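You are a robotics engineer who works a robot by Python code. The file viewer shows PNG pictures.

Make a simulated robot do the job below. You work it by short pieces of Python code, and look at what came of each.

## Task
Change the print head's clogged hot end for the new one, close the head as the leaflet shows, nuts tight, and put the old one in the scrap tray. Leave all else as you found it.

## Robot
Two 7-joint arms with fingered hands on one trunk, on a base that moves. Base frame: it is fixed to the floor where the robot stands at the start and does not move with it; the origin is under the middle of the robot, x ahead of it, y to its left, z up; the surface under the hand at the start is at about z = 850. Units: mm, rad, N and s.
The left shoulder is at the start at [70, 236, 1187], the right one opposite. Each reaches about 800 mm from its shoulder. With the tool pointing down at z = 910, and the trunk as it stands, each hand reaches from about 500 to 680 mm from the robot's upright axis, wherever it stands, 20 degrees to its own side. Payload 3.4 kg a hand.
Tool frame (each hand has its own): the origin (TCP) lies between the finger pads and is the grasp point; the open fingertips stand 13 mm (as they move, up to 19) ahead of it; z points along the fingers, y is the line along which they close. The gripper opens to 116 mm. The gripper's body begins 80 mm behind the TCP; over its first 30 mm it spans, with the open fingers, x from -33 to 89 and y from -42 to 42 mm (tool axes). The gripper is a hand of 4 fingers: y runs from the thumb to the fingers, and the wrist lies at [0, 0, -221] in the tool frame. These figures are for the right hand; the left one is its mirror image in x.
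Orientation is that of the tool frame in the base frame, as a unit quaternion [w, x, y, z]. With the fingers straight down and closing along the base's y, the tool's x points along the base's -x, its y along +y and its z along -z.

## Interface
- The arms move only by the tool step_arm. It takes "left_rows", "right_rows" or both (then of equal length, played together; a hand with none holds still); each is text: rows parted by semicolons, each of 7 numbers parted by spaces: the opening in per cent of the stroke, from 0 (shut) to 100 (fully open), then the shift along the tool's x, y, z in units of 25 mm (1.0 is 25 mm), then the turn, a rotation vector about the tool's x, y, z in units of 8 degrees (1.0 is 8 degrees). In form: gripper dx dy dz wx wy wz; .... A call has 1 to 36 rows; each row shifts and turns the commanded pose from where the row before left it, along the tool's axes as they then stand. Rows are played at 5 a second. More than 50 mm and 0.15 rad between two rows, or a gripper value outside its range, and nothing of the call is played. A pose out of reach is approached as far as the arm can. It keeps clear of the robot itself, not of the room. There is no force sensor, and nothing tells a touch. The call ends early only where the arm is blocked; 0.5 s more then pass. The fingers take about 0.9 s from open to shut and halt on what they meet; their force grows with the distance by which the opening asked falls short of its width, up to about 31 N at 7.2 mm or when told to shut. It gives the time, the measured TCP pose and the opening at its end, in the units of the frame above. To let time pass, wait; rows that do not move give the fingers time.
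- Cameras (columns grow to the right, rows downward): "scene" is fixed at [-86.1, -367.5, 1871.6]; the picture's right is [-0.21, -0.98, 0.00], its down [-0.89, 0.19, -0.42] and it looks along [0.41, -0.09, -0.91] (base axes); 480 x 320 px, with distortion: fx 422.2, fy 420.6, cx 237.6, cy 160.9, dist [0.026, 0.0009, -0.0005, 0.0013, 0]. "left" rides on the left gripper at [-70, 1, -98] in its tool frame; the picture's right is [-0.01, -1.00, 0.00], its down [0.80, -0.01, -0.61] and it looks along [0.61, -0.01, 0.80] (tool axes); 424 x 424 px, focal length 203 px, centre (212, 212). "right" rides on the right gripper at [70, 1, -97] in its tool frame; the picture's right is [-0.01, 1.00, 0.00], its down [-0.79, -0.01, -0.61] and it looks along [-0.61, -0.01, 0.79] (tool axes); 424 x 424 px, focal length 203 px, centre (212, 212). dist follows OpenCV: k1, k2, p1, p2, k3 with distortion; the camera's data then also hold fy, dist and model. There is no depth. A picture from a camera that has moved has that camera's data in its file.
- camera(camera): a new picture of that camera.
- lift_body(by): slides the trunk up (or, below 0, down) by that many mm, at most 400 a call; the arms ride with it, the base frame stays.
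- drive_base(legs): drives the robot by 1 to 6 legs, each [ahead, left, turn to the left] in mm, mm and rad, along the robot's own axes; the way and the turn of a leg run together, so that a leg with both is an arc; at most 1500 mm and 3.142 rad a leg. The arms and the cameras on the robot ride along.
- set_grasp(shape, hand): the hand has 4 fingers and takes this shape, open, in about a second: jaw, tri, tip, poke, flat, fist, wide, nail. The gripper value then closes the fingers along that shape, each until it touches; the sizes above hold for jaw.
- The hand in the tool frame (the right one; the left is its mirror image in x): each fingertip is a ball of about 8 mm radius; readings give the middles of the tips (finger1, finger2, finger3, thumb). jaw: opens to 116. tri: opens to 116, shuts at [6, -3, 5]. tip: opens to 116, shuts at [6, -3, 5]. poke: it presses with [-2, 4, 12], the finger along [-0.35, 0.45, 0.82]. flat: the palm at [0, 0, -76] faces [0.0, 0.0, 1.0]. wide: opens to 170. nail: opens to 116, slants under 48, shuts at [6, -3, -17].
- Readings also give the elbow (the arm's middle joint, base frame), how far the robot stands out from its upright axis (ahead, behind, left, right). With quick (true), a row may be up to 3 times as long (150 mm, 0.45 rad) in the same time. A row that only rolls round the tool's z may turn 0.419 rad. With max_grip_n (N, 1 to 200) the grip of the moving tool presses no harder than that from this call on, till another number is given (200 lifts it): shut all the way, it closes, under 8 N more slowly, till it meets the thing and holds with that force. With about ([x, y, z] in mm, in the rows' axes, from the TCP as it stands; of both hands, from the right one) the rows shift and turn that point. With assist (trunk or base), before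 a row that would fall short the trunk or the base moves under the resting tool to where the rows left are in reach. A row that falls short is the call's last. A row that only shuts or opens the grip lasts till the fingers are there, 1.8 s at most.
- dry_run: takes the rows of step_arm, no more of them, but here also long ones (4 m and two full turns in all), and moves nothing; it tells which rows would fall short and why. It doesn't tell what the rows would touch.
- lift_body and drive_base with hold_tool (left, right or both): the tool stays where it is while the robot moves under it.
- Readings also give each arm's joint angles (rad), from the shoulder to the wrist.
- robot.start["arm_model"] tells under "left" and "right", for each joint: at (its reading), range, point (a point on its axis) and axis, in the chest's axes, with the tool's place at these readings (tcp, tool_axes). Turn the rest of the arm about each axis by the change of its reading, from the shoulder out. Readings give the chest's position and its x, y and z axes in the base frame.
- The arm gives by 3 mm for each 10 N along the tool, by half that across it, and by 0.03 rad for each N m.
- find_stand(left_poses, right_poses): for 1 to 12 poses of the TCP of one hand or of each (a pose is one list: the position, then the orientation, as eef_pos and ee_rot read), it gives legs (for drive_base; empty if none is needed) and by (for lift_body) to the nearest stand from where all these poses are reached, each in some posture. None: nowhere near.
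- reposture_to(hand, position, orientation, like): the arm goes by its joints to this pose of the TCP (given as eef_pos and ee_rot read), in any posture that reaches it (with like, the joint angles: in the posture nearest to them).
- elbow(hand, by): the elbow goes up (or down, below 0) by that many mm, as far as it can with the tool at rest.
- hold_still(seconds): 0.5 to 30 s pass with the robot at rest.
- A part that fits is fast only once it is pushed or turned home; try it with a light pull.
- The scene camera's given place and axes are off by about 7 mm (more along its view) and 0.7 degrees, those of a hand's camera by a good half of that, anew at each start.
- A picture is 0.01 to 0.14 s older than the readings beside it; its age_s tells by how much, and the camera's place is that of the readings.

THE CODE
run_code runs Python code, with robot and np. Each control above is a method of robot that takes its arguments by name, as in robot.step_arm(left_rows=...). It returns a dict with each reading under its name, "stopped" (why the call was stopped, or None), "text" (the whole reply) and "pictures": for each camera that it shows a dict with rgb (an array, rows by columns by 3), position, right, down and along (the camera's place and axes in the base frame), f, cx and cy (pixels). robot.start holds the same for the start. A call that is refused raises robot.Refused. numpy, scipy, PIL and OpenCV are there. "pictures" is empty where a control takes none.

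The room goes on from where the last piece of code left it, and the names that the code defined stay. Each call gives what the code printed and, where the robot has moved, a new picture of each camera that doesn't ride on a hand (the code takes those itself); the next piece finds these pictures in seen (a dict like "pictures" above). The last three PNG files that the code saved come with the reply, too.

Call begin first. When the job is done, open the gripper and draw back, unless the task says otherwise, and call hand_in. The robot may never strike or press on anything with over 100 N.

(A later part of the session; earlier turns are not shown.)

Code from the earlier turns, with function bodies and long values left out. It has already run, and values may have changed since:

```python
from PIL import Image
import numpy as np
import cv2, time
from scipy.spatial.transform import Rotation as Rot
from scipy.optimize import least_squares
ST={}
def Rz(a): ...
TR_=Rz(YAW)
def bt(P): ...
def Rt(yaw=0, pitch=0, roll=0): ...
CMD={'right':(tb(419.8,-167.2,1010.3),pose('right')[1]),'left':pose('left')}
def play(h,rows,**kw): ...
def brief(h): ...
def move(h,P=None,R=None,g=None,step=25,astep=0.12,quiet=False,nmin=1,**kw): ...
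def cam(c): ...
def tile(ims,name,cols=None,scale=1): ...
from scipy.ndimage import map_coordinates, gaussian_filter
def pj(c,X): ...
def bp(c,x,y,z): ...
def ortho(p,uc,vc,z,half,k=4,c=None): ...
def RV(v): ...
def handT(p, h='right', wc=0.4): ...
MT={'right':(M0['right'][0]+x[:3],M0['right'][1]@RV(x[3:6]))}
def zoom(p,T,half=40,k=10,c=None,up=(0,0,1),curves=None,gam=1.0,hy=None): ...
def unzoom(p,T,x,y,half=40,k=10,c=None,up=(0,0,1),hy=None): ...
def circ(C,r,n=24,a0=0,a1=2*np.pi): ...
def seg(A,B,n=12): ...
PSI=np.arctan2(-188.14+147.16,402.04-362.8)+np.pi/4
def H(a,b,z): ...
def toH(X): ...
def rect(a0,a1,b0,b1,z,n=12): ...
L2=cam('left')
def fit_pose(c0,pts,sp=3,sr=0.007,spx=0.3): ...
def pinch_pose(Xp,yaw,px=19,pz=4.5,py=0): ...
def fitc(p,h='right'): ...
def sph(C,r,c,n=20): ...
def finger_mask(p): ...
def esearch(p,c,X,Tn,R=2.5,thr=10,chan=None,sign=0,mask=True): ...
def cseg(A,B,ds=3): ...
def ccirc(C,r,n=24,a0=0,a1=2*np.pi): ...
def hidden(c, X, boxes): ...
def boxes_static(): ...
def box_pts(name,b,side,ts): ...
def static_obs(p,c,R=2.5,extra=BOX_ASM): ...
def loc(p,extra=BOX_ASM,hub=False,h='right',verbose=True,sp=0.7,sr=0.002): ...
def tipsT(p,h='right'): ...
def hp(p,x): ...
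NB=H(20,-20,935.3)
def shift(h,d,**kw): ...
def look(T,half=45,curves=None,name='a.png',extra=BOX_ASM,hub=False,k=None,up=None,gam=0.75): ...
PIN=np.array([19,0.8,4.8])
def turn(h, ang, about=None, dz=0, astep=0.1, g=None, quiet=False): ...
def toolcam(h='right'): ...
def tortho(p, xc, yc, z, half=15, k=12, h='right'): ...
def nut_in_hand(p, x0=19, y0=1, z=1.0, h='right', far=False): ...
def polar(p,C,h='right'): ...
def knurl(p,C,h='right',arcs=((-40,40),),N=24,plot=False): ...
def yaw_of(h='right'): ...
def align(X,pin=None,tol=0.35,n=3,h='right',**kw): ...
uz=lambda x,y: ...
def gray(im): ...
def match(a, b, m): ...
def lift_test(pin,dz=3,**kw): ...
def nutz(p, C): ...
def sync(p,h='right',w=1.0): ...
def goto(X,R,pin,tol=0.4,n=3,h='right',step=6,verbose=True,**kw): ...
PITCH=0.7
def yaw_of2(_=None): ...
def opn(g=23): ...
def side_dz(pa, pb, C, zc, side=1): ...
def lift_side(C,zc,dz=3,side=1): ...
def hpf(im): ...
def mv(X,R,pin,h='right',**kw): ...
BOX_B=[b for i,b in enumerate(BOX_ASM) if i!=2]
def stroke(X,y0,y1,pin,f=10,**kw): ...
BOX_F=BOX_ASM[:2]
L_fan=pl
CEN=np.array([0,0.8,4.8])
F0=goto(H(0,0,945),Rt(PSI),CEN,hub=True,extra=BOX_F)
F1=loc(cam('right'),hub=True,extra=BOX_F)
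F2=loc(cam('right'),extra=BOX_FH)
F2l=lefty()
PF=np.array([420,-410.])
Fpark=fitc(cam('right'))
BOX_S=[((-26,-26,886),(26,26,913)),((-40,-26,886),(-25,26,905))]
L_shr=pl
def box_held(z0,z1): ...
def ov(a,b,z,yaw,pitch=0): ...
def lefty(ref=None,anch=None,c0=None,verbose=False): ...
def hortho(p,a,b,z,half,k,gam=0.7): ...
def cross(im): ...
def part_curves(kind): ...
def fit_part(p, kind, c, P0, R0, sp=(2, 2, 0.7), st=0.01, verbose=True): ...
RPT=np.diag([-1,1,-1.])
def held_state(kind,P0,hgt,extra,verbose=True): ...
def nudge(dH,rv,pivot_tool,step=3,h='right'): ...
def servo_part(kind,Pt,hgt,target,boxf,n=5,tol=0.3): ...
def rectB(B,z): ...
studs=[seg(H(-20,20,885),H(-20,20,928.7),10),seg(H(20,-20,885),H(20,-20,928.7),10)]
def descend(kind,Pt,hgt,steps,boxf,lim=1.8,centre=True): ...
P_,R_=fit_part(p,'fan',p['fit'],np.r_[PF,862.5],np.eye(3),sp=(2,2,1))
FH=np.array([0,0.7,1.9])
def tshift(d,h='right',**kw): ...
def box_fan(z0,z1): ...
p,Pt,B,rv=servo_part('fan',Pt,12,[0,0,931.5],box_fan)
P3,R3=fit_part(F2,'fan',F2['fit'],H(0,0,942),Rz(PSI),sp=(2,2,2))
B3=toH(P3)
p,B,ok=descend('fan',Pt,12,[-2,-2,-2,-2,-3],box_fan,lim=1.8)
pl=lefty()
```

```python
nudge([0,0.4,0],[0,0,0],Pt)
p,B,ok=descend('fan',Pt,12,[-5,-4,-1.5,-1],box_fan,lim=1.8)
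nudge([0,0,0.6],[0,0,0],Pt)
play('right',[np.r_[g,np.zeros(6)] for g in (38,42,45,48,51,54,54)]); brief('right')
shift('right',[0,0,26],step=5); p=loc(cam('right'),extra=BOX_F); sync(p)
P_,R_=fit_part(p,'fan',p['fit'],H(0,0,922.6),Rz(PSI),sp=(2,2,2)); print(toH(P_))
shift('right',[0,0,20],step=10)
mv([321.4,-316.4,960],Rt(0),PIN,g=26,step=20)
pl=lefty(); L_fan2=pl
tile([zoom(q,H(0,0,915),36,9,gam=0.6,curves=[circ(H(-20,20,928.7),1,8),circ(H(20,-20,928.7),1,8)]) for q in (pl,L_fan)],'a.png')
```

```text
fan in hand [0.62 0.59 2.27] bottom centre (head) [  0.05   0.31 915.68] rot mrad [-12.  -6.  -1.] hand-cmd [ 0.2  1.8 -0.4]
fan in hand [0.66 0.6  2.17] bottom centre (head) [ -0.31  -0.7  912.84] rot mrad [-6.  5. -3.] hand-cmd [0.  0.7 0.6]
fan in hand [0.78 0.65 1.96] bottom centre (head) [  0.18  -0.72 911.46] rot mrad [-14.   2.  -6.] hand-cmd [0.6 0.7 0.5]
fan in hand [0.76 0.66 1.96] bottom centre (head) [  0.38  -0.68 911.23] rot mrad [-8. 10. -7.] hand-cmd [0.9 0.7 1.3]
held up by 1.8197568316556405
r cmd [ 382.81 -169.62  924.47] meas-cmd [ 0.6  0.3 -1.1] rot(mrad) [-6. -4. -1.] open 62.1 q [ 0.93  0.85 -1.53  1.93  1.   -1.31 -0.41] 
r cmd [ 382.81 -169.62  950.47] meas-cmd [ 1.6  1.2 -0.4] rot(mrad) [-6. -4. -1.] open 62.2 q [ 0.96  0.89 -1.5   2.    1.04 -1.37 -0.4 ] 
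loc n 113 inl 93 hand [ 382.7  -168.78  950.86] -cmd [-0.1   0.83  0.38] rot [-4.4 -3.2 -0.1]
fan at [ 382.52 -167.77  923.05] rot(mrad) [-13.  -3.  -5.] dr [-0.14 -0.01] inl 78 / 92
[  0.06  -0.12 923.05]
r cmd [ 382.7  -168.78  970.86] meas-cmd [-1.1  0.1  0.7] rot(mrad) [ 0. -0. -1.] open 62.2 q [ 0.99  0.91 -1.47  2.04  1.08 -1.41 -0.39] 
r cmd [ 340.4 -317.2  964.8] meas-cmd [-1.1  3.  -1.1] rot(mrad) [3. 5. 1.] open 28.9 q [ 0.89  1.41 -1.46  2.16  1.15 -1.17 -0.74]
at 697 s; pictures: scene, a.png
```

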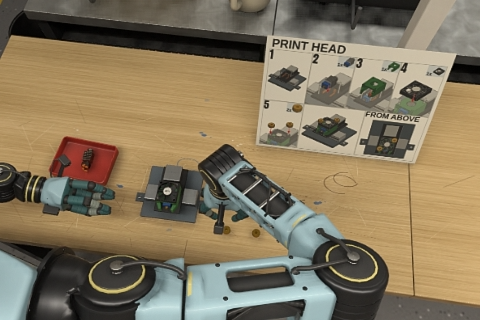

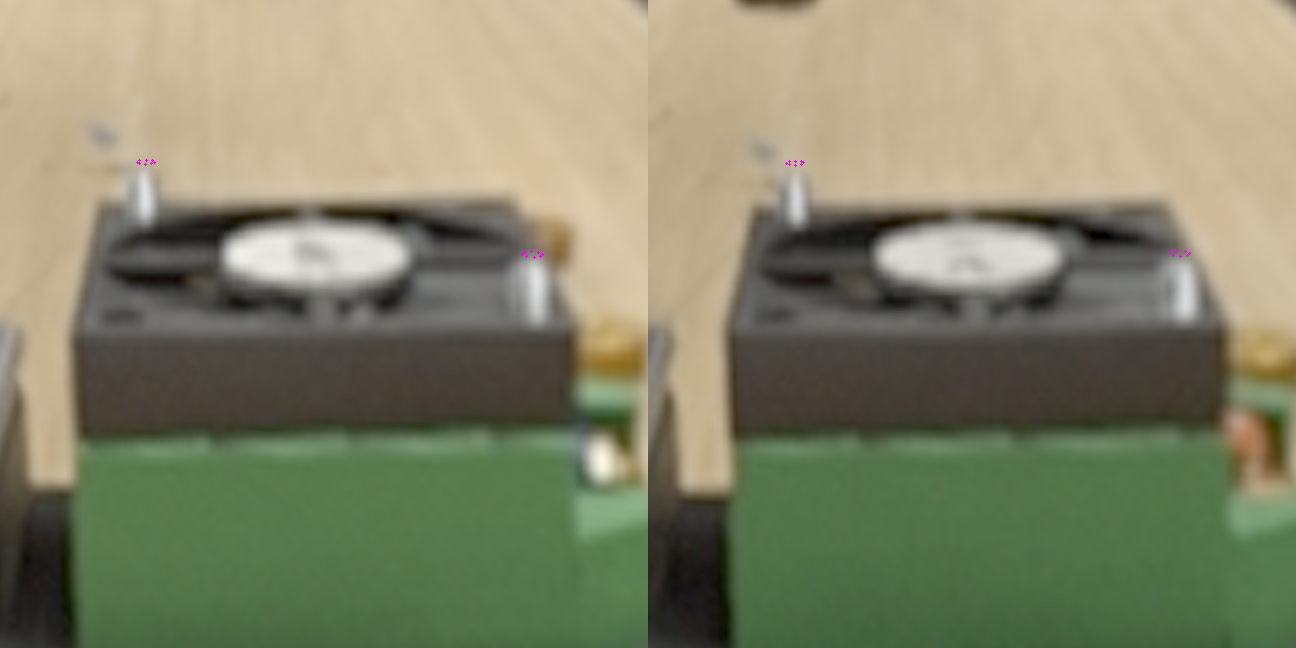

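```python
def nut_curves():
    # part frame = tool-like: origin top centre, +z down the nut; angle 0 = +x (toward the camera)
    d=np.radians
    return [(ccirc([0,0,0],9.75,22,d(125),d(235)),0),(ccirc([0,0,0],9.75,22,d(-52),d(52)),0),(ccirc([0,0,8.5],9.75,20,d(-45),d(45)),0),(ccirc([0,0,0],2.55,20),1)]
def fit_nut(p,P0,st=0.15,sz=0.7,verbose=True,draw=False,R0=np.eye(3),dh=0.0):
    cs=nut_curves(); X0=np.concatenate([q[0][0] for q in cs]); T0=np.concatenate([q[0][1] for q in cs]); kind=np.concatenate([np.full(len(q[0][0]),q[1]) for q in cs]); rad=np.cross(T0,[0,0,1]); c=MT['right']
    X0=X0+np.outer(X0[:,2]>1,[0,0,dh])
    x=np.zeros(6); P0=np.array(P0,float)
    def pts(x): return P0+x[:3]+(X0+rad*(kind*x[5])[:,None])@(R0@RV([x[3],x[4],0])).T
    for it in range(4):
        e,n,k=esearch(p,c,pts(x),T0,[3,2,1.5,1.2][it],thr=4,mask=False)
        def f(x):
            r=((pj(c,pts(x))-e)*n).sum(1)[k]/0.3; return np.r_[np.sign(r)*np.sqrt(np.log1p(r*r))*0.7,x[:2]/2,x[2]/sz,x[3]/min(st,0.03),x[4]/st,x[5]/0.15]
        x=least_squares(f,x,x_scale=[1,1,1,.05,.05,1]).x
    r=((pj(c,pts(x))-e)*n).sum(1)[k]; P=P0+x[:3]; R=R0@RV([x[3],x[4],0])
    if verbose: print('nut top',P,'tilt deg',np.degrees(x[3:5]).round(1),'bottom',P+12.7*R[:,2],'inl',(np.abs(r)<0.5).sum(),'/',len(X0))
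    if draw: p['draw']=zoom(p,P,15,14,c=c,up=(-1,0,0),curves=[pts(x)],gam=0.7)
    return P,R
mv([321.4,-316.4,880],Rt(0),PIN,step=15)
p=fitc(cam('right')); hd=handT(p); z=hd[0][2]-863.2
b=nut_in_hand(p,19,0,z); print(b)
P_,_=fit_nut(p,b,st=0.003,draw=True); ims=[p['draw']]
NUT=np.array([18.8,0.8,1.3])
tshift(P_-NUT-[0,0,3],step=4)
p=fitc(cam('right')); P_,_=fit_nut(p,nut_in_hand(p,19,1,handT(p)[0][2]-863.2),st=0.003,draw=True); ims+=[p['draw']]
tshift(P_-NUT,step=1.5)
p=fitc(cam('right')); P_,_=fit_nut(p,nut_in_hand(p,19,1,handT(p)[0][2]-863.2),st=0.003,draw=True); ims+=[p['draw']]; print(handT(p)[0]); fit_nut(p,P_)
tile(ims,'a.png')
```

```text
r cmd [ 340.4 -317.2  884.8] meas-cmd [ 0.8  0.9 -1. ] rot(mrad) [ 6. -1.  1.] open 28.9 q [ 0.84  1.26 -1.61  1.95  1.03 -0.99 -0.72] 
[19.75 -0.15 20.92]
nut top [19.61  0.15 21.55] tilt deg [-0. -0.] bottom [19.61  0.16 34.25] inl 58 / 84
r cmd [ 339.59 -317.85  867.55] meas-cmd [ 1.1  0.6 -1.5] rot(mrad) [ 6. -1.  1.] open 28.9 q [ 0.81  1.23 -1.61  1.9   1.01 -0.96 -0.71] 
nut top [18.82  0.39  4.52] tilt deg [-0.  0.] bottom [18.82  0.39 17.22] inl 59 / 84
r cmd [ 339.57 -318.26  864.34] meas-cmd [ 0.1  2.  -1.1] rot(mrad) [ 6. -1.  1.] open 28.9 q [ 0.81  1.23 -1.62  1.89  1.01 -0.95 -0.71] 
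nut top [18.59  1.18  1.79] tilt deg [-0.  0.] bottom [18.59  1.19 14.49] inl 53 / 84
[ 339.89 -317.43  863.55]
nut top [18.03  1.13  2.38] tilt deg [-0.8  3.4] bottom [18.8   1.3  15.05] inl 67 / 84
at 700 s; pictures: scene, a.png
```

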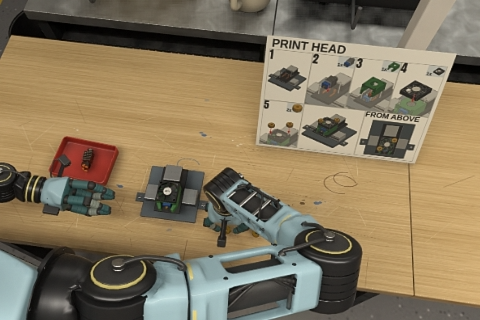

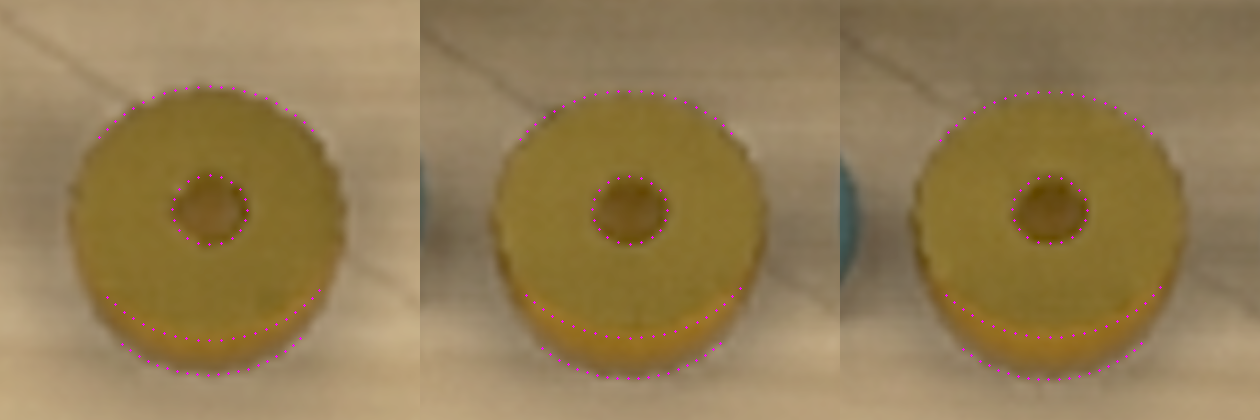

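```python
def nut_curves():
    d=np.radians; r=9.62
    return [(ccirc([0,0,0],r,22,d(125),d(235)),0),(ccirc([0,0,0],r,22,d(-52),d(52)),0),(ccirc([0,0,7.8],r,20,d(-45),d(45)),0),(ccirc([0,0,0],2.55,20),1)]
P_,_=fit_nut(p,[19,1,0.6])
tshift([0.2,0.2,-0.3])
play('right',[np.zeros(7)]*8,max_grip_n=7); brief('right'); print(ST['right_fingertips'])
p=cam('right'); P_,_=fit_nut(p,[19,1,0.6],draw=True); ims=[p['draw']]
shift('right',[0,0,16],step=4)
p=cam('right'); P_,_=fit_nut(p,P_,draw=True); ims+=[p['draw']]
mv([330,-310,960],Rt(0),PIN,step=15)
mv(np.r_[NB[:2],958],Rt(0),PIN,step=15)
p=loc(cam('right'),extra=BOX_F); P_,_=fit_nut(p,P_,draw=True); ims+=[p['draw']]; sync(p)
tile(ims,'a.png')
```

```text
nut top [18.97  1.19  0.56] tilt deg [-0.3  4.5] bottom [19.97  1.26 13.22] inl 67 / 84
r cmd [ 339.37 -318.06  864.64] meas-cmd [ 0.2  1.7 -1.4] rot(mrad) [ 5. -3.  1.] open 28.9 q [ 0.81  1.23 -1.62  1.89  1.01 -0.95 -0.71] 
r cmd [ 339.37 -318.06  864.64] meas-cmd [ 0.1  1.6 -1.7] rot(mrad) [ 7. -3.  1.] open 11.2 q [ 0.81  1.23 -1.62  1.89  1.01 -0.95 -0.71] 
[[19.1, 15.9, 3.7], [-19.7, 7.1, 4.0], [-19.4, -5.2, 3.4], [18.5, -14.9, 4.1]]
nut top [18.89  0.62  0.04] tilt deg [-1.2  4.1] bottom [19.81  0.88 12.71] inl 62 / 84
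r cmd [ 339.37 -318.06  880.64] meas-cmd [ 1.8  1.1 -1. ] rot(mrad) [ 7. -3.  3.] open 11.2 q [ 0.83  1.26 -1.6   1.94  1.03 -0.98 -0.72] 
nut top [19.34  0.69  0.35] tilt deg [-0.7 -3.4] bottom [18.6   0.84 13.03] inl 54 / 84
r cmd [ 349.  -310.8  964.8] meas-cmd [-0.4 -0.3 -0.8] rot(mrad) [ 7. -3.  1.] open 11.2 q [ 0.93  1.39 -1.49  2.14  1.16 -1.18 -0.74] 
r cmd [ 420.98 -188.93  962.8 ] meas-cmd [ 1.7 -0.8 -0. ] rot(mrad) [ 4. -1.  1.] open 11.2 q [ 1.04  0.89 -1.48  1.89  1.15 -1.36 -0.54] 
loc n 147 inl 131 hand [ 421.65 -189.9   962.94] -cmd [ 0.68 -0.97  0.14] rot [3.  0.1 0.9]
nut top [19.05  0.54  0.04] tilt deg [-0.5  2.4] bottom [19.59  0.65 12.72] inl 57 / 84
at 708 s; pictures: scene, a.png
```

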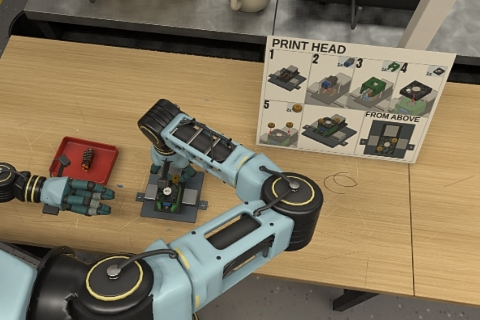

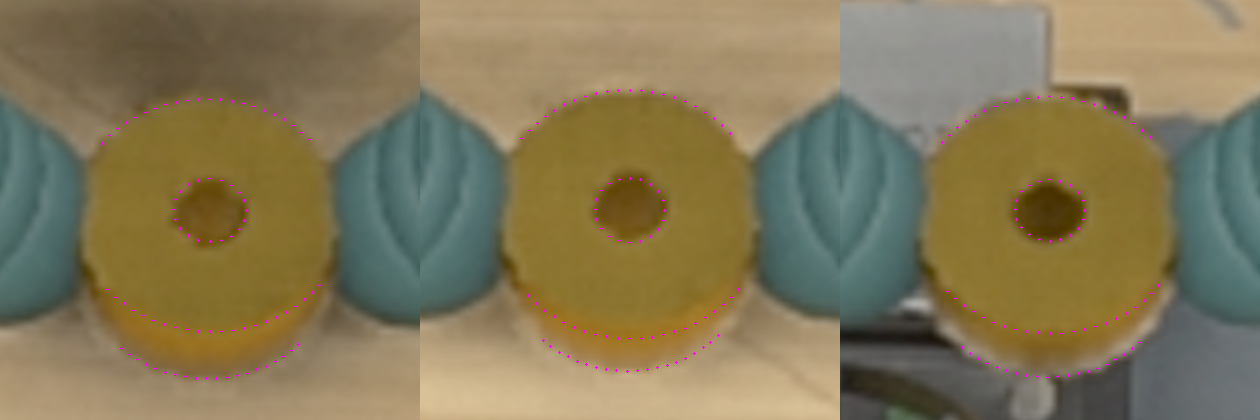

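```python
NBOT=np.array([19.1,0.6,12.9])
turn('right',2.3,astep=0.12)
p=goto(np.r_[NB[:2],938],Rt(2.3),NBOT,extra=BOX_F,hub=True)
p=goto(np.r_[NB[:2],931.5],Rt(2.3),NBOT,extra=BOX_F,hub=True,n=4,tol=0.3,step=3)
P_,_=fit_nut(p,[19.1,0.6,0.1],draw=True); pl=lefty()
def nutcur(p,bot): 
    B=hp(p,bot); return [circ(B,4.5,16),circ(B+[0,0,3.8],9.8,24),circ(B+[0,0,12.7],9.8,24)]
tile([p['draw'],zoom(pl,np.r_[NB[:2],932],15,20,gam=0.6,curves=nutcur(p,NBOT)+[seg(H(20,-20,922.6),H(20,-20,928.7),6)])],'a.png')
```

```text
r cmd [ 390.57 -174.42  962.99] meas-cmd [0.5 1.3 0.2] rot(mrad) [-1. -1.  2.] open 11.2 q [ 1.21  0.9  -1.73  2.    1.17 -1.28 -2.68] 
goto err [ 0.38 -0.13 -0.5 ] [-1. -1. -1.]
goto err [ 0.43  0.1  -0.95] [-1. -1. -1.]
nut top [19.    0.73 -0.36] tilt deg [0.7 5.1] bottom [20.13  0.58 12.28] inl 72 / 84
at 716 s; pictures: scene, a.png
```

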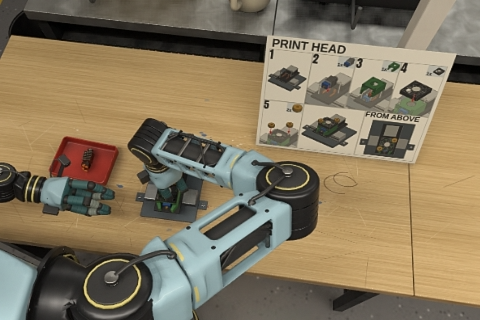

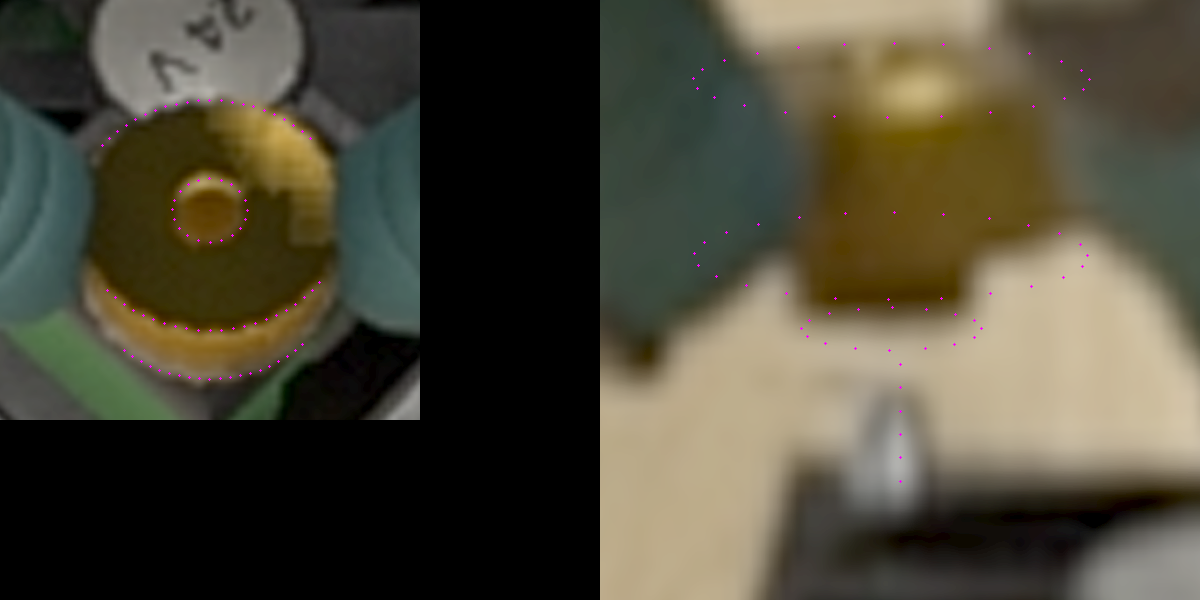

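```python
def nut_state(C,extra,draw=False):
    p=loc(cam('right'),extra=extra,hub=True,verbose=False); P_,R_=fit_nut(p,[19.1,0.7,0],verbose=False,draw=draw)
    print('bottom-stud',(hp(p,NBOT)-np.r_[C[:2],0]).round(1),'hand-cmd',(p['hand'][0]-bt(p['cmd'][0])).round(1),'in hand',P_.round(1),'tilt',np.degrees(R_[:2,2]).round(1)); return p
ims=[]
for d in ([-0.2,0,-2],[0,0,-2],[0,0,-1.5],[0,0,-1.5]):
    shift('right',d,step=0.8,quiet=True); p=nut_state(NB,BOX_F); ims.append(zoom(lefty(),np.r_[NB[:2],931],13,14,gam=0.6,curves=[circ(NB+[0,0,2.8],9.8)]))
tile(ims,'a.png')
```

```text
bottom-stud [  0.3  -0.4 930.1] hand-cmd [ 0.5 -0.4  0.6] in hand [19.   0.8 -0.5] tilt [ 4.9 -0.1]
bottom-stud [ -0.6  -0.2 928.6] hand-cmd [-0.3 -0.2  1.1] in hand [19.   0.7 -0.4] tilt [ 5.2 -0.5]
bottom-stud [ -0.2  -0.4 926.4] hand-cmd [ 0.  -0.4  0.4] in hand [19.   0.7 -0.5] tilt [ 5.  -0.3]
bottom-stud [  0.2   0.  924.7] hand-cmd [0.4 0.  0.2] in hand [19.   0.9 -1.5] tilt [ 5.5 -0.1]
at 719 s; pictures: scene, a.png
```

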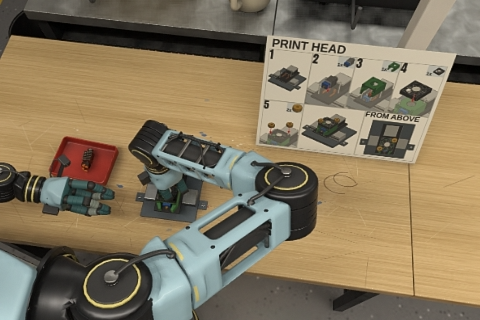

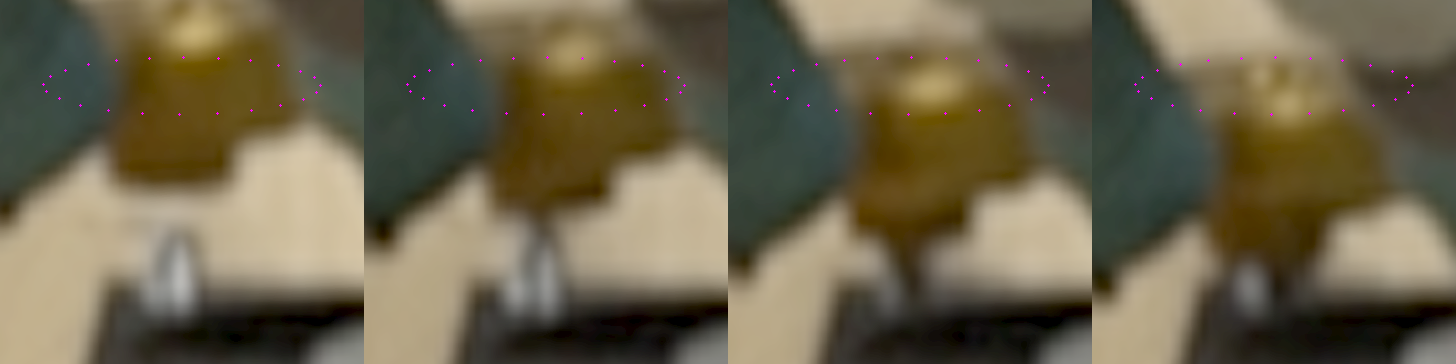

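```python
shift('right',[0,0,-1.0],step=0.5,quiet=True); p=nut_state(NB,BOX_F)
turn('right',-3.87,about=NBOT,dz=-0.5,astep=0.09); p=nut_state(NB,BOX_F,draw=True)
pa=lefty()
shift('right',[0,0,3.5],step=1.2); p2=nut_state(NB,BOX_F,draw=True); pb=lefty()
tile([zoom(q,np.r_[NB[:2],931],15,14,gam=0.6,curves=[circ(NB+[0,0,2.8],9.8)]) for q in (pa,pb)]+[p['draw'],p2['draw']],'a.png')
```

```text
bottom-stud [  0.3   0.1 924.1] hand-cmd [0.5 0.2 0.5] in hand [18.8  1.  -1.5] tilt [ 5.6 -0.4]
r cmd [ 401.19 -207.23  935.9 ] meas-cmd [-0.1  0.1  0.5] rot(mrad) [11.  5.  2.] open 10.7 q [ 0.78  0.94 -1.29  1.91  1.03 -1.37  0.97] 
bottom-stud [ -1.1   0.7 923.9] hand-cmd [-0.9  0.6  0.8] in hand [18.7  1.2 -0.8] tilt [ 2.1 -1.3]
r cmd [ 401.19 -207.23  939.4 ] meas-cmd [ 0.3  0.3 -0.7] rot(mrad) [6. 8. 3.] open 10.3 q [ 0.79  0.94 -1.29  1.92  1.03 -1.38  0.97] 
bottom-stud [ -0.8   0.5 926.1] hand-cmd [-0.5  0.5 -0.4] in hand [19.3  1.1  0.9] tilt [ 0.9 -1.8]
at 730 s; pictures: scene, a.png
```

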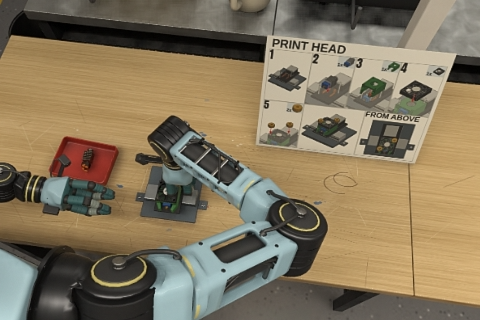

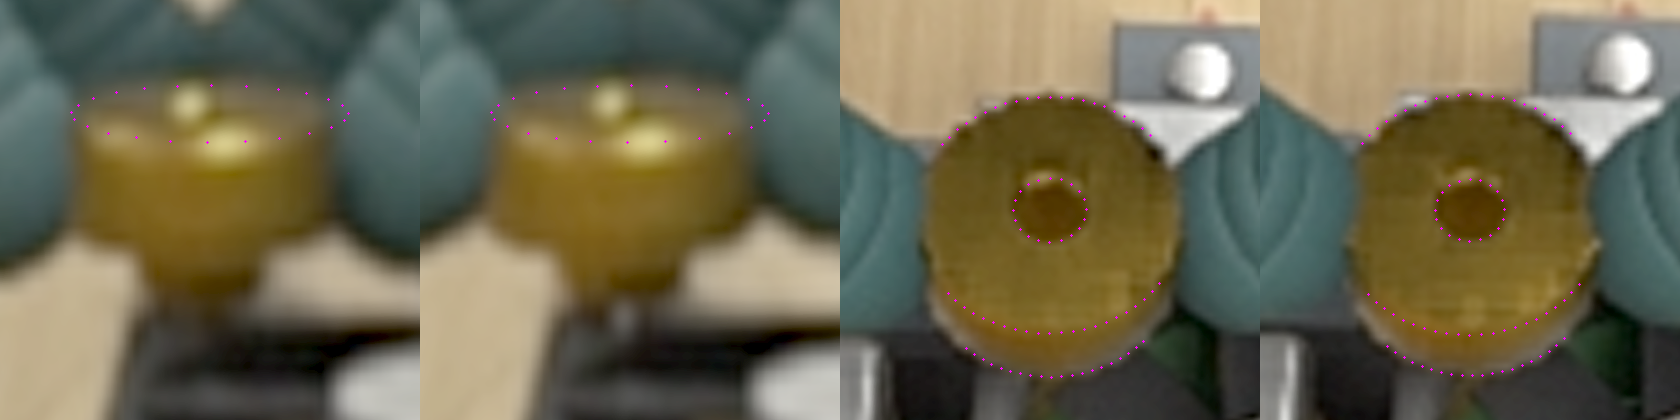

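```python
shift('right',[0,0,-2.8],step=1.2,quiet=True)
turn('right',-1.3,about=NBOT,dz=-0.15); opn()
inB=3.87+1.3
def nut_height(C,ref=None):
    # height over the seat, from the side camera, against the first picture of the tight nut
    pl=lefty(); T=np.r_[C[:2],931.5]
    a=zoom(L2,T,12,10,hy=10); b=zoom(pl,T,12,10,hy=10)
    def yel(im): im=im.astype(np.float32); return (im[...,0]-im[...,2])/(im.sum(2)+30)
    d,sc=match(yel(a),yel(b),38); return -d[1]/10/0.97,d[0]/10,sc,pl
shots=[]
def back_and_measure(C,y0,extra):
    turn('right',-1.57-yaw_of2(),astep=0.14,quiet=True); h_,dx,sc,pl=nut_height(C); print('   height over seat %.2f (dx %.1f, match %.2f)'%(h_,dx,sc))
    shots.append(zoom(pl,np.r_[C[:2],930],15,12,gam=0.6,curves=[circ(C,9.8)])); return h_
h_=back_and_measure(NB,2.3,BOX_B)
for k in range(3):
    up=max(0,2.8-inB/2/np.pi*PITCH)
    stroke(np.r_[NB[:2],931.3+up],2.3,-2.9,PIN,f=10,hub=True,extra=BOX_B); inB+=5.2; brief('right'); opn()
    h_=back_and_measure(NB,2.3,BOX_B); print('turns in',inB/2/np.pi)
shots.append(zoom(L2,np.r_[NB[:2],930],15,12,gam=0.6,curves=[circ(NB,9.8)]))
tile(shots,'a.png')
```

```text
r cmd [ 383.21 -192.67  936.45] meas-cmd [ 0.1 -0.8  1. ] rot(mrad) [1. 4. 1.] open 10.0 q [ 0.64  0.9  -1.16  1.98  0.94 -1.46  2.29] 
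   height over seat 2.35 (dx -0.3, match 0.97)
goto err [-0.12  0.26 -0.14] [3. 2. 2.]
r cmd [ 383.34 -191.9   937.74] meas-cmd [-0.5  0.  -0.8] rot(mrad) [3. 5. 1.] open 9.9 q [ 0.61  0.89 -1.12  1.97  0.92 -1.48  2.31] 
   height over seat 1.69 (dx -0.2, match 0.98)
turns in 1.6504367598629548
goto err [-0.39  0.52 -0.21] [ 1. -5.  4.]
r cmd [ 383.34 -191.9   937.17] meas-cmd [-0.6 -0.2  1. ] rot(mrad) [ 1. -2.  1.] open 9.2 q [ 0.62  0.9  -1.14  1.98  0.92 -1.46  2.33] 
   height over seat 1.11 (dx -0.4, match 0.98)
turns in 2.4780424639408105
goto err [0.08 0.1  0.31] [-3.  3.  3.]
r cmd [ 383.34 -191.9   936.59] meas-cmd [-0.9 -0.3  1.2] rot(mrad) [-1.  2.  1.] open 10.5 q [ 0.63  0.9  -1.15  1.98  0.93 -1.47  2.33] 
   height over seat 0.52 (dx -0.4, match 0.97)
turns in 3.3056481680186662
at 810 s; pictures: scene, a.png
```

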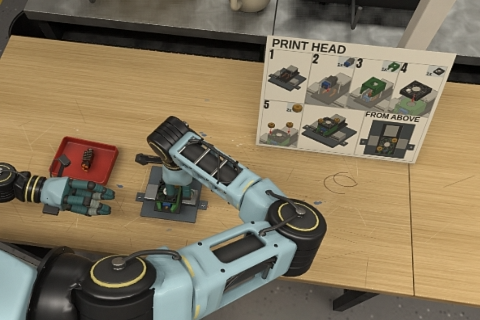

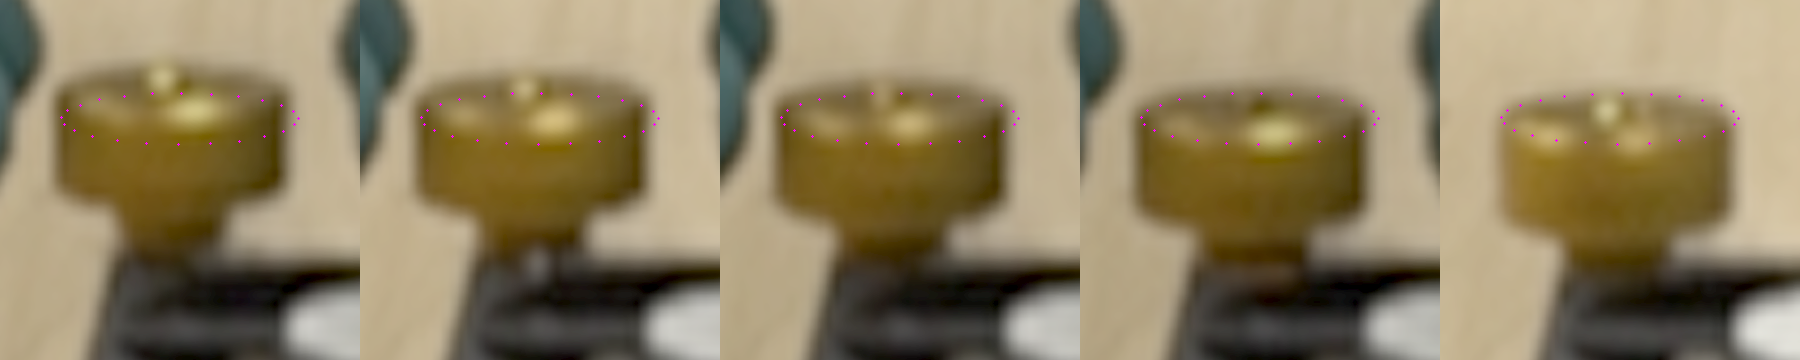

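```python
def knurl2(p,P):
    # phase (deg, mod 15) of the teeth in the hand frame, from the rim's near and far arcs
    out=[]; c=MT['right']; tot=0
    for z,a0,a1 in ((0,-55,55),(8.9,-45,45),(0,125,235)):
        X,T=ccirc(P+[0,0,z],9.62,int(a1-a0),np.radians(a0),np.radians(a1)); t=np.radians(np.linspace(a0,a1,len(X),endpoint=False))
        im=p['rgb'].astype(np.float32); a=pj(c,X); rad=np.c_[np.cos(t),np.sin(t),0*t]
        def samp(dr): m=pj(c,X+dr*rad).astype(np.float32); return cv2.remap(im,m[None,:,0],m[None,:,1],cv2.INTER_CUBIC)[0]
        inn=gaussian_filter(samp(-0.9),(8,0)); outr=gaussian_filter(samp(0.9),(8,0)); dv=inn-outr
        s=sum(((samp(d)-outr)*dv).sum(1) for d in (-0.3,0,0.3))/(np.linalg.norm(dv,axis=1)+20); s=s-gaussian_filter(s,7); w=np.hanning(len(s))
        zc=(s*w*np.exp(-24j*t)).sum()/w.sum(); out.append((round(float(-np.degrees(np.angle(zc))/24%15),1),round(float(abs(zc)),1))); tot+=zc
    return round(float(-np.degrees(np.angle(tot))/24%15),1),out
def watch(C,extra,steps,ims=None):
    for a in steps:
        if a: turn('right',a,astep=0.07,quiet=True)
        p=loc(cam('right'),extra=extra,hub=True,verbose=False); P_,R_=fit_nut(p,[19.1,0.7,0.8],st=0.03,verbose=False,dh=1.1)
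        e=Rot.from_matrix(p['hand'][1]@(TR_.T@p['cmd'][1]).T).as_rotvec()[2]; em=Rot.from_matrix(p['tcp'][1]@p['cmd'][1].T).as_rotvec()[2]
        print('yaw %.2f lag %.0f/%.0f mrad'%(yaw_of2(),e*1000,em*1000),P_.round(1),knurl2(p,P_))
        if ims is not None: ims.append(zoom(p,P_,13,12,c=MT['right'],up=(-1,0,0),gam=0.7))
stroke(np.r_[NB[:2],931.7],2.3,-1.2,PIN,f=10,hub=True,extra=BOX_B); inB+=3.5; opn()
h_=back_and_measure(NB,2.3,BOX_B)
turn('right',2.3-yaw_of2(),astep=0.14,quiet=True); goto(np.r_[NB[:2],931.5],Rt(2.3),PIN,hub=True,extra=BOX_B)
play('right',[np.zeros(7)]*6,max_grip_n=20); ims=[]
watch(NB,BOX_B,[0]+[-0.175]*11,ims)
tile(ims,'a.png',6)
```

```text
goto err [-0.55  0.32 -0.55] [ 2.  1. -3.]
   height over seat 0.19 (dx -0.3, match 0.98)
goto err [-0.27  0.37 -0.05] [ 2. -1. -3.]
yaw 2.30 lag -3/-4 mrad [18.7  1.2  1.2] (6.2, [(5.5, 15.3), (11.5, 1.2), (7.2, 7.9)])
yaw 2.13 lag -1/-1 mrad [18.7  1.1  1.1] (2.6, [(3.3, 16.0), (7.1, 1.0), (2.3, 36.8)])
yaw 1.95 lag 5/5 mrad [18.7  1.   1. ] (2.1, [(2.3, 17.5), (3.6, 2.3), (1.9, 42.1)])
yaw 1.77 lag 2/2 mrad [18.6  0.5  0.9] (1.6, [(1.7, 10.2), (2.5, 2.4), (1.5, 25.9)])
yaw 1.60 lag 5/8 mrad [18.5  0.5  0.7] (1.0, [(1.5, 8.5), (1.6, 3.1), (0.7, 19.7)])
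yaw 1.42 lag 7/8 mrad [18.5  0.6  0.7] (14.8, [(0.5, 7.1), (0.9, 3.3), (13.6, 7.5)])
yaw 1.25 lag 3/3 mrad [18.5  0.7  0.9] (0.0, [(14.6, 4.0), (13.6, 3.3), (1.1, 5.5)])
yaw 1.07 lag 3/3 mrad [18.1  0.7  1.1] (12.6, [(12.4, 3.5), (13.4, 4.0), (12.2, 9.5)])
yaw 0.90 lag 5/3 mrad [18.   0.8  1.7] (9.6, [(11.5, 3.3), (12.6, 4.1), (8.6, 15.4)])
yaw 0.72 lag 5/4 mrad [18.2  0.9  1.4] (13.5, [(12.0, 2.4), (12.8, 7.2), (1.8, 3.6)])
yaw 0.55 lag 6/3 mrad [18.3  0.8  1.5] (12.5, [(12.1, 4.1), (11.9, 6.8), (13.0, 10.7)])
yaw 0.37 lag 4/6 mrad [18.7  0.6  1.4] (12.0, [(14.3, 3.2), (13.4, 6.8), (10.3, 9.7)])
at 850 s; pictures: scene, a.png
```

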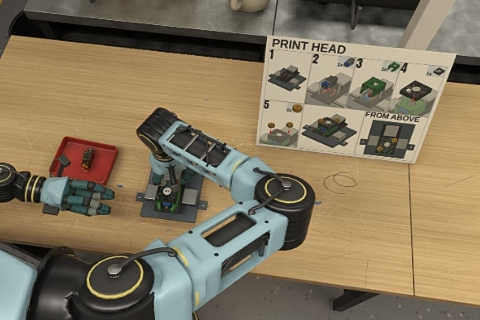

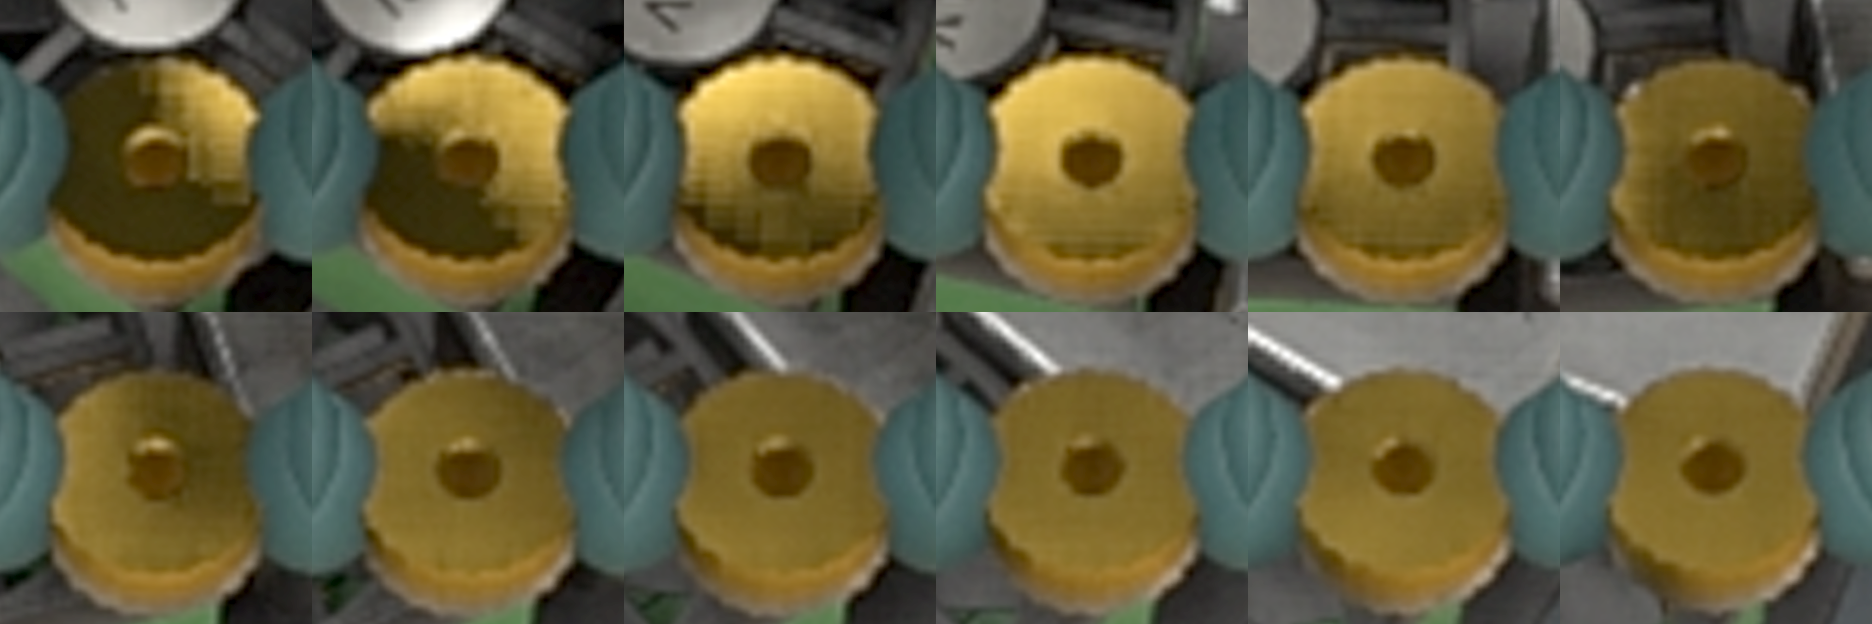

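```python
inB+=1.925; ims=[]
watch(NB,BOX_B,[-0.175]*12,ims); inB+=2.1
tile(ims,'a.png',6)
```

```text
yaw 0.20 lag 5/5 mrad [18.7  0.6  1.5] (10.8, [(13.5, 3.3), (11.7, 8.8), (8.6, 7.3)])
yaw 0.03 lag 1/3 mrad [18.2  0.6  1.3] (9.7, [(11.7, 3.6), (11.5, 3.3), (9.0, 16.3)])
yaw -0.15 lag 4/4 mrad [18.5  0.6  1.2] (10.1, [(10.8, 3.8), (9.6, 2.2), (9.8, 7.2)])
yaw -0.32 lag 9/9 mrad [18.4  0.8  1.6] (8.7, [(8.7, 4.5), (9.4, 1.9), (8.1, 2.0)])
yaw -0.50 lag 3/3 mrad [18.   0.8  2.3] (7.7, [(7.9, 6.3), (7.1, 4.4), (8.2, 2.2)])
yaw -0.67 lag 9/8 mrad [17.9  0.9  2.4] (8.3, [(9.1, 4.8), (8.6, 5.5), (5.0, 2.0)])
yaw -0.85 lag 6/6 mrad [18.2  1.1  1.7] (7.3, [(6.8, 3.8), (6.9, 6.7), (8.6, 4.0)])
yaw -1.02 lag -1/-1 mrad [19.8 -1.4  0.5] (3.2, [(2.3, 3.0), (2.7, 1.3), (4.7, 2.4)])
yaw -1.20 lag 6/5 mrad [18.5  0.4  0.8] (7.5, [(13.3, 0.5), (7.3, 7.1), (7.7, 2.8)])
yaw -1.38 lag -1/0 mrad [18.3  0.6  1.1] (0.7, [(1.0, 0.8), (0.9, 0.2), (10.4, 0.1)])
yaw -1.55 lag -0/0 mrad [21.   1.1  0.5] (2.9, [(2.8, 5.9), (12.5, 0.3), (3.0, 12.7)])
yaw -1.73 lag -6/-7 mrad [20.5  1.1  0.9] (0.6, [(0.3, 22.7), (3.5, 0.3), (1.3, 10.9)])
at 865 s; pictures: scene, a.png
```

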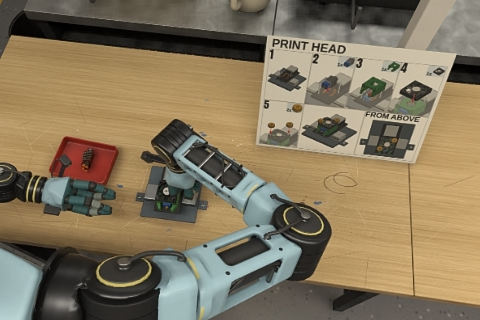

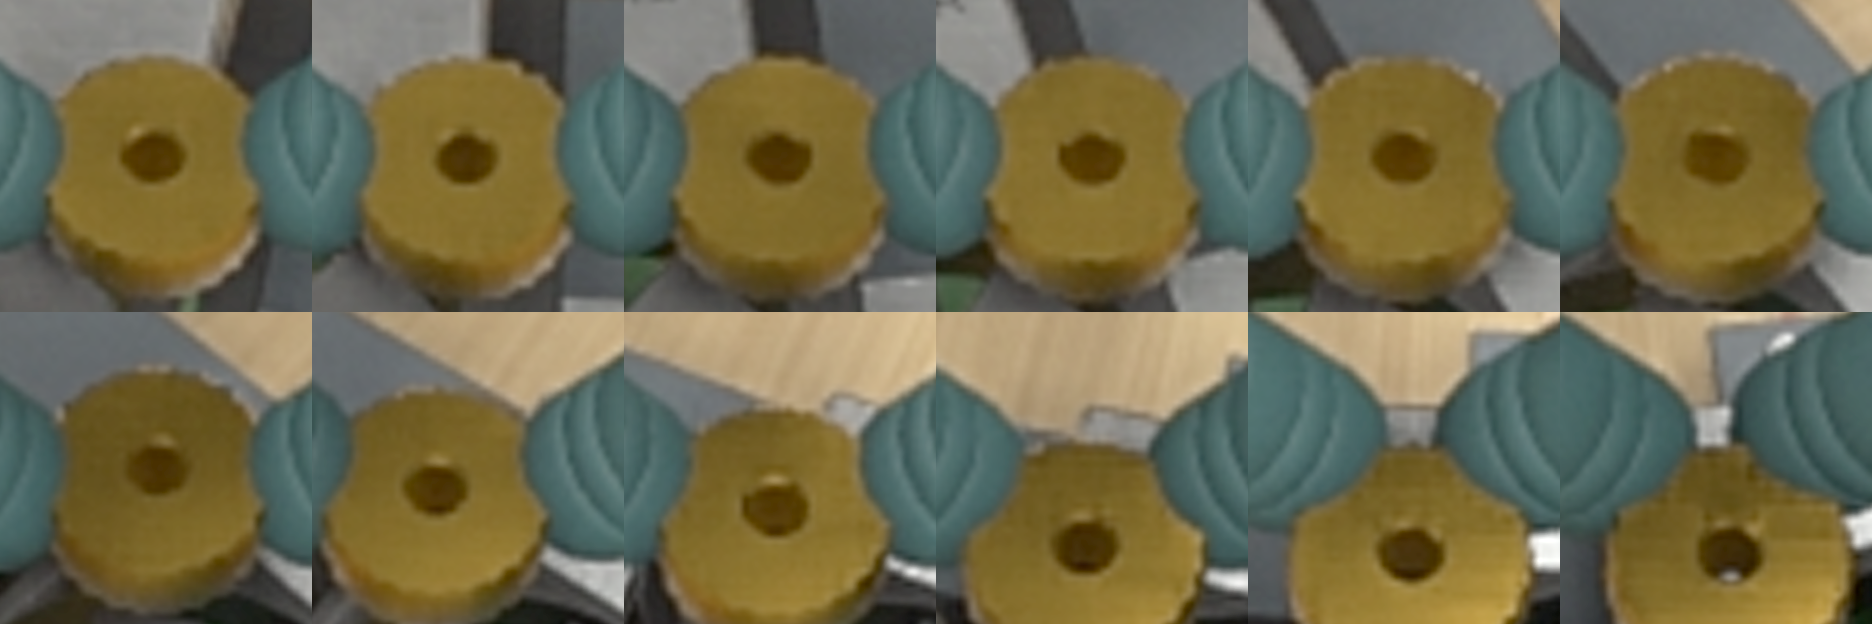

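```python
opn(); brief('right')
h_=back_and_measure(NB,2.3,BOX_B)
def world_phase(C,extra,yaw):
    p=goto(np.r_[C[:2],931.5],Rt(yaw),PIN,hub=True,extra=extra,verbose=False,n=4,tol=0.35)
    P_,R_=fit_nut(p,[19.0,0.8,1.0],st=0.02,verbose=False,dh=1.1); ph=knurl2(p,P_); x=p['hand'][1][:,0]; y=np.arctan2(-x[1],-x[0])
    w=(ph[0]-np.degrees(y-yaw))%15
    print('   knurl (open hand) %.1f'%w,ph[1],P_.round(1)); return w,zoom(p,P_,13,12,c=MT['right'],up=(-1,0,0),gam=0.7)
turn('right',2.15-yaw_of2(),astep=0.14,quiet=True)
w,im=world_phase(NB,BOX_B,2.15); ims=[im]
play('right',[np.zeros(7)]*7,max_grip_n=200); print(ST['right_opening'])
watch(NB,BOX_B,[0,-0.09,-0.09,-0.09],ims)
opn(); turn('right',2.15-yaw_of2(),astep=0.14,quiet=True)
w,im=world_phase(NB,BOX_B,2.15); ims+=[im]
tile(ims,'a.png',6)
```

```text
r cmd [ 398.27 -206.78  936.3 ] meas-cmd [-1.4 -1.1 -0.4] rot(mrad) [1. 4. 1.] open 26.7 q [ 0.76  0.94 -1.27  1.93  1.01 -1.38  1.13] 
   height over seat -0.10 (dx -0.1, match 0.98)
   knurl (open hand) 2.5 [(2.9, 16.2), (7.7, 1.1), (2.4, 31.2)] [19.3  0.3  1.6]
10.7
yaw 2.15 lag -4/-6 mrad [17.7  0.7  0.8] (0.6, [(9.6, 0.0), (1.9, 16.6), (0.0, 32.3)])
yaw 2.06 lag 7/7 mrad [17.7  0.6  1.2] (6.1, [(4.3, 1.2), (12.8, 19.3), (5.4, 21.6)])
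yaw 1.97 lag 5/5 mrad [17.2  0.3  0.9] (9.5, [(9.3, 2.7), (10.0, 20.3), (9.1, 22.4)])
yaw 1.88 lag 5/6 mrad [18.7  0.6  1.3] (2.2, [(11.3, 0.7), (3.0, 17.1), (0.9, 9.7)])
   knurl (open hand) 3.0 [(2.9, 14.7), (5.0, 2.0), (3.1, 34.6)] [18.6  1.   1.5]
at 882 s; pictures: scene, a.png
```

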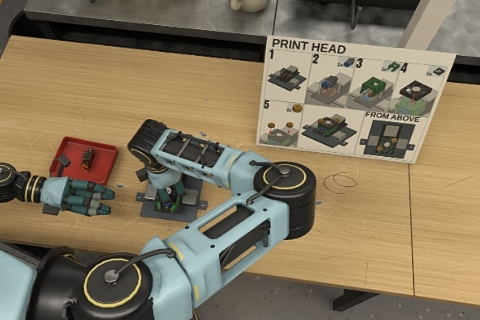

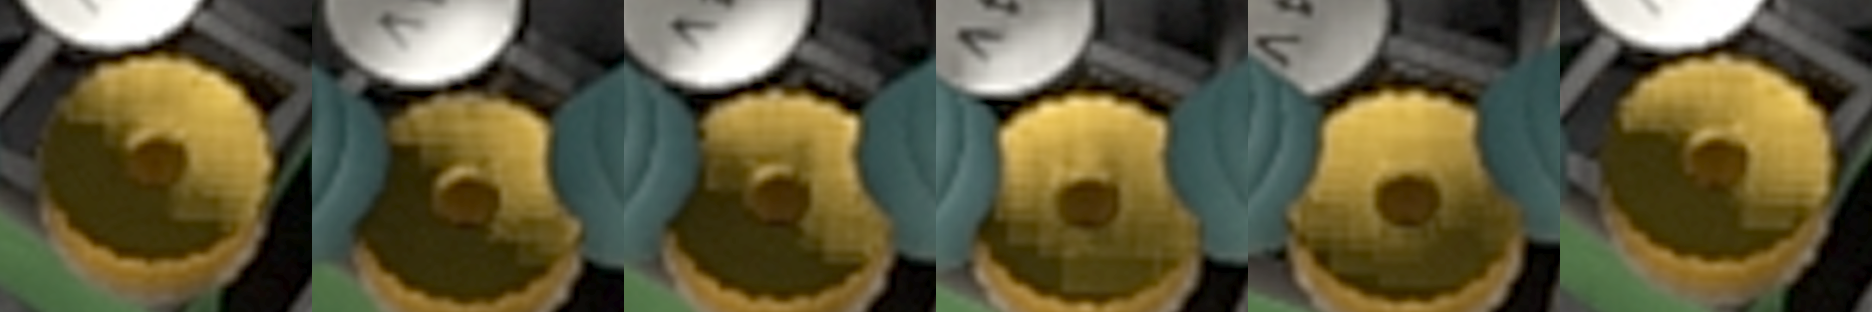

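```python
def centre_on(C,extra,yaw,xt=18.4):
    p=goto(np.r_[C[:2],931.4],Rt(yaw),PIN,hub=True,extra=extra,verbose=False,n=3,tol=0.35)
    for i in range(4):
        P_,_=fit_nut(p,[19.0,0.8,1.0],st=0.02,sz=0.3,verbose=False,dh=1.1); d=np.r_[P_[0]-xt,P_[1]-0.7,0]
        if np.abs(d).max()<0.35: break
        tshift(d*0.9,quiet=True); p=loc(cam('right'),extra=extra,hub=True,verbose=False)
    print('centred',P_.round(1))
def tighten(C,extra,yaw,steps):
    centre_on(C,extra,yaw); ims=[]
    play('right',[np.zeros(7)]*7,max_grip_n=15); play('right',[np.zeros(7)]*4,max_grip_n=200)
    watch(C,extra,[0]+steps,ims)
    opn(); turn('right',yaw-yaw_of2(),astep=0.14,quiet=True)
    w,im=world_phase(C,extra,yaw); return ims+[im]
ims=tighten(NB,BOX_B,2.15,[-0.065,-0.065])
ims+=tighten(NB,BOX_B,2.15,[-0.065,-0.065])
tile(ims,'a.png',4)
```

```text
centred [17.7  0.5  1.1]
yaw 2.15 lag 1/2 mrad [18.4  0.6  1. ] (3.2, [(2.8, 20.3), (5.0, 1.1), (3.4, 35.9)])
yaw 2.09 lag 6/5 mrad [19.2  0.6  0.9] (14.2, [(14.4, 15.3), (0.1, 0.7), (14.1, 28.1)])
yaw 2.02 lag 9/9 mrad [18.9  0.7  0.8] (10.7, [(11.2, 14.3), (10.1, 0.8), (10.6, 40.7)])
   knurl (open hand) 2.6 [(2.2, 15.8), (7.7, 1.3), (2.4, 36.6)] [19.2  0.7  1.7]
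centred [18.4 -0.1  1.4]
yaw 2.15 lag 5/4 mrad [19.4  0.3  1.9] (3.2, [(3.6, 15.1), (6.7, 1.0), (3.0, 34.2)])
yaw 2.09 lag 10/11 mrad [19.5  0.3  1.8] (14.5, [(0.2, 13.7), (5.7, 0.9), (14.2, 34.6)])
yaw 2.02 lag 10/9 mrad [19.4  0.4  1.6] (11.2, [(12.0, 19.6), (11.1, 1.6), (10.8, 36.5)])
   knurl (open hand) 3.0 [(3.1, 11.3), (7.4, 1.6), (2.6, 37.0)] [19.2  0.6  1.3]
at 904 s; pictures: scene, a.png
```

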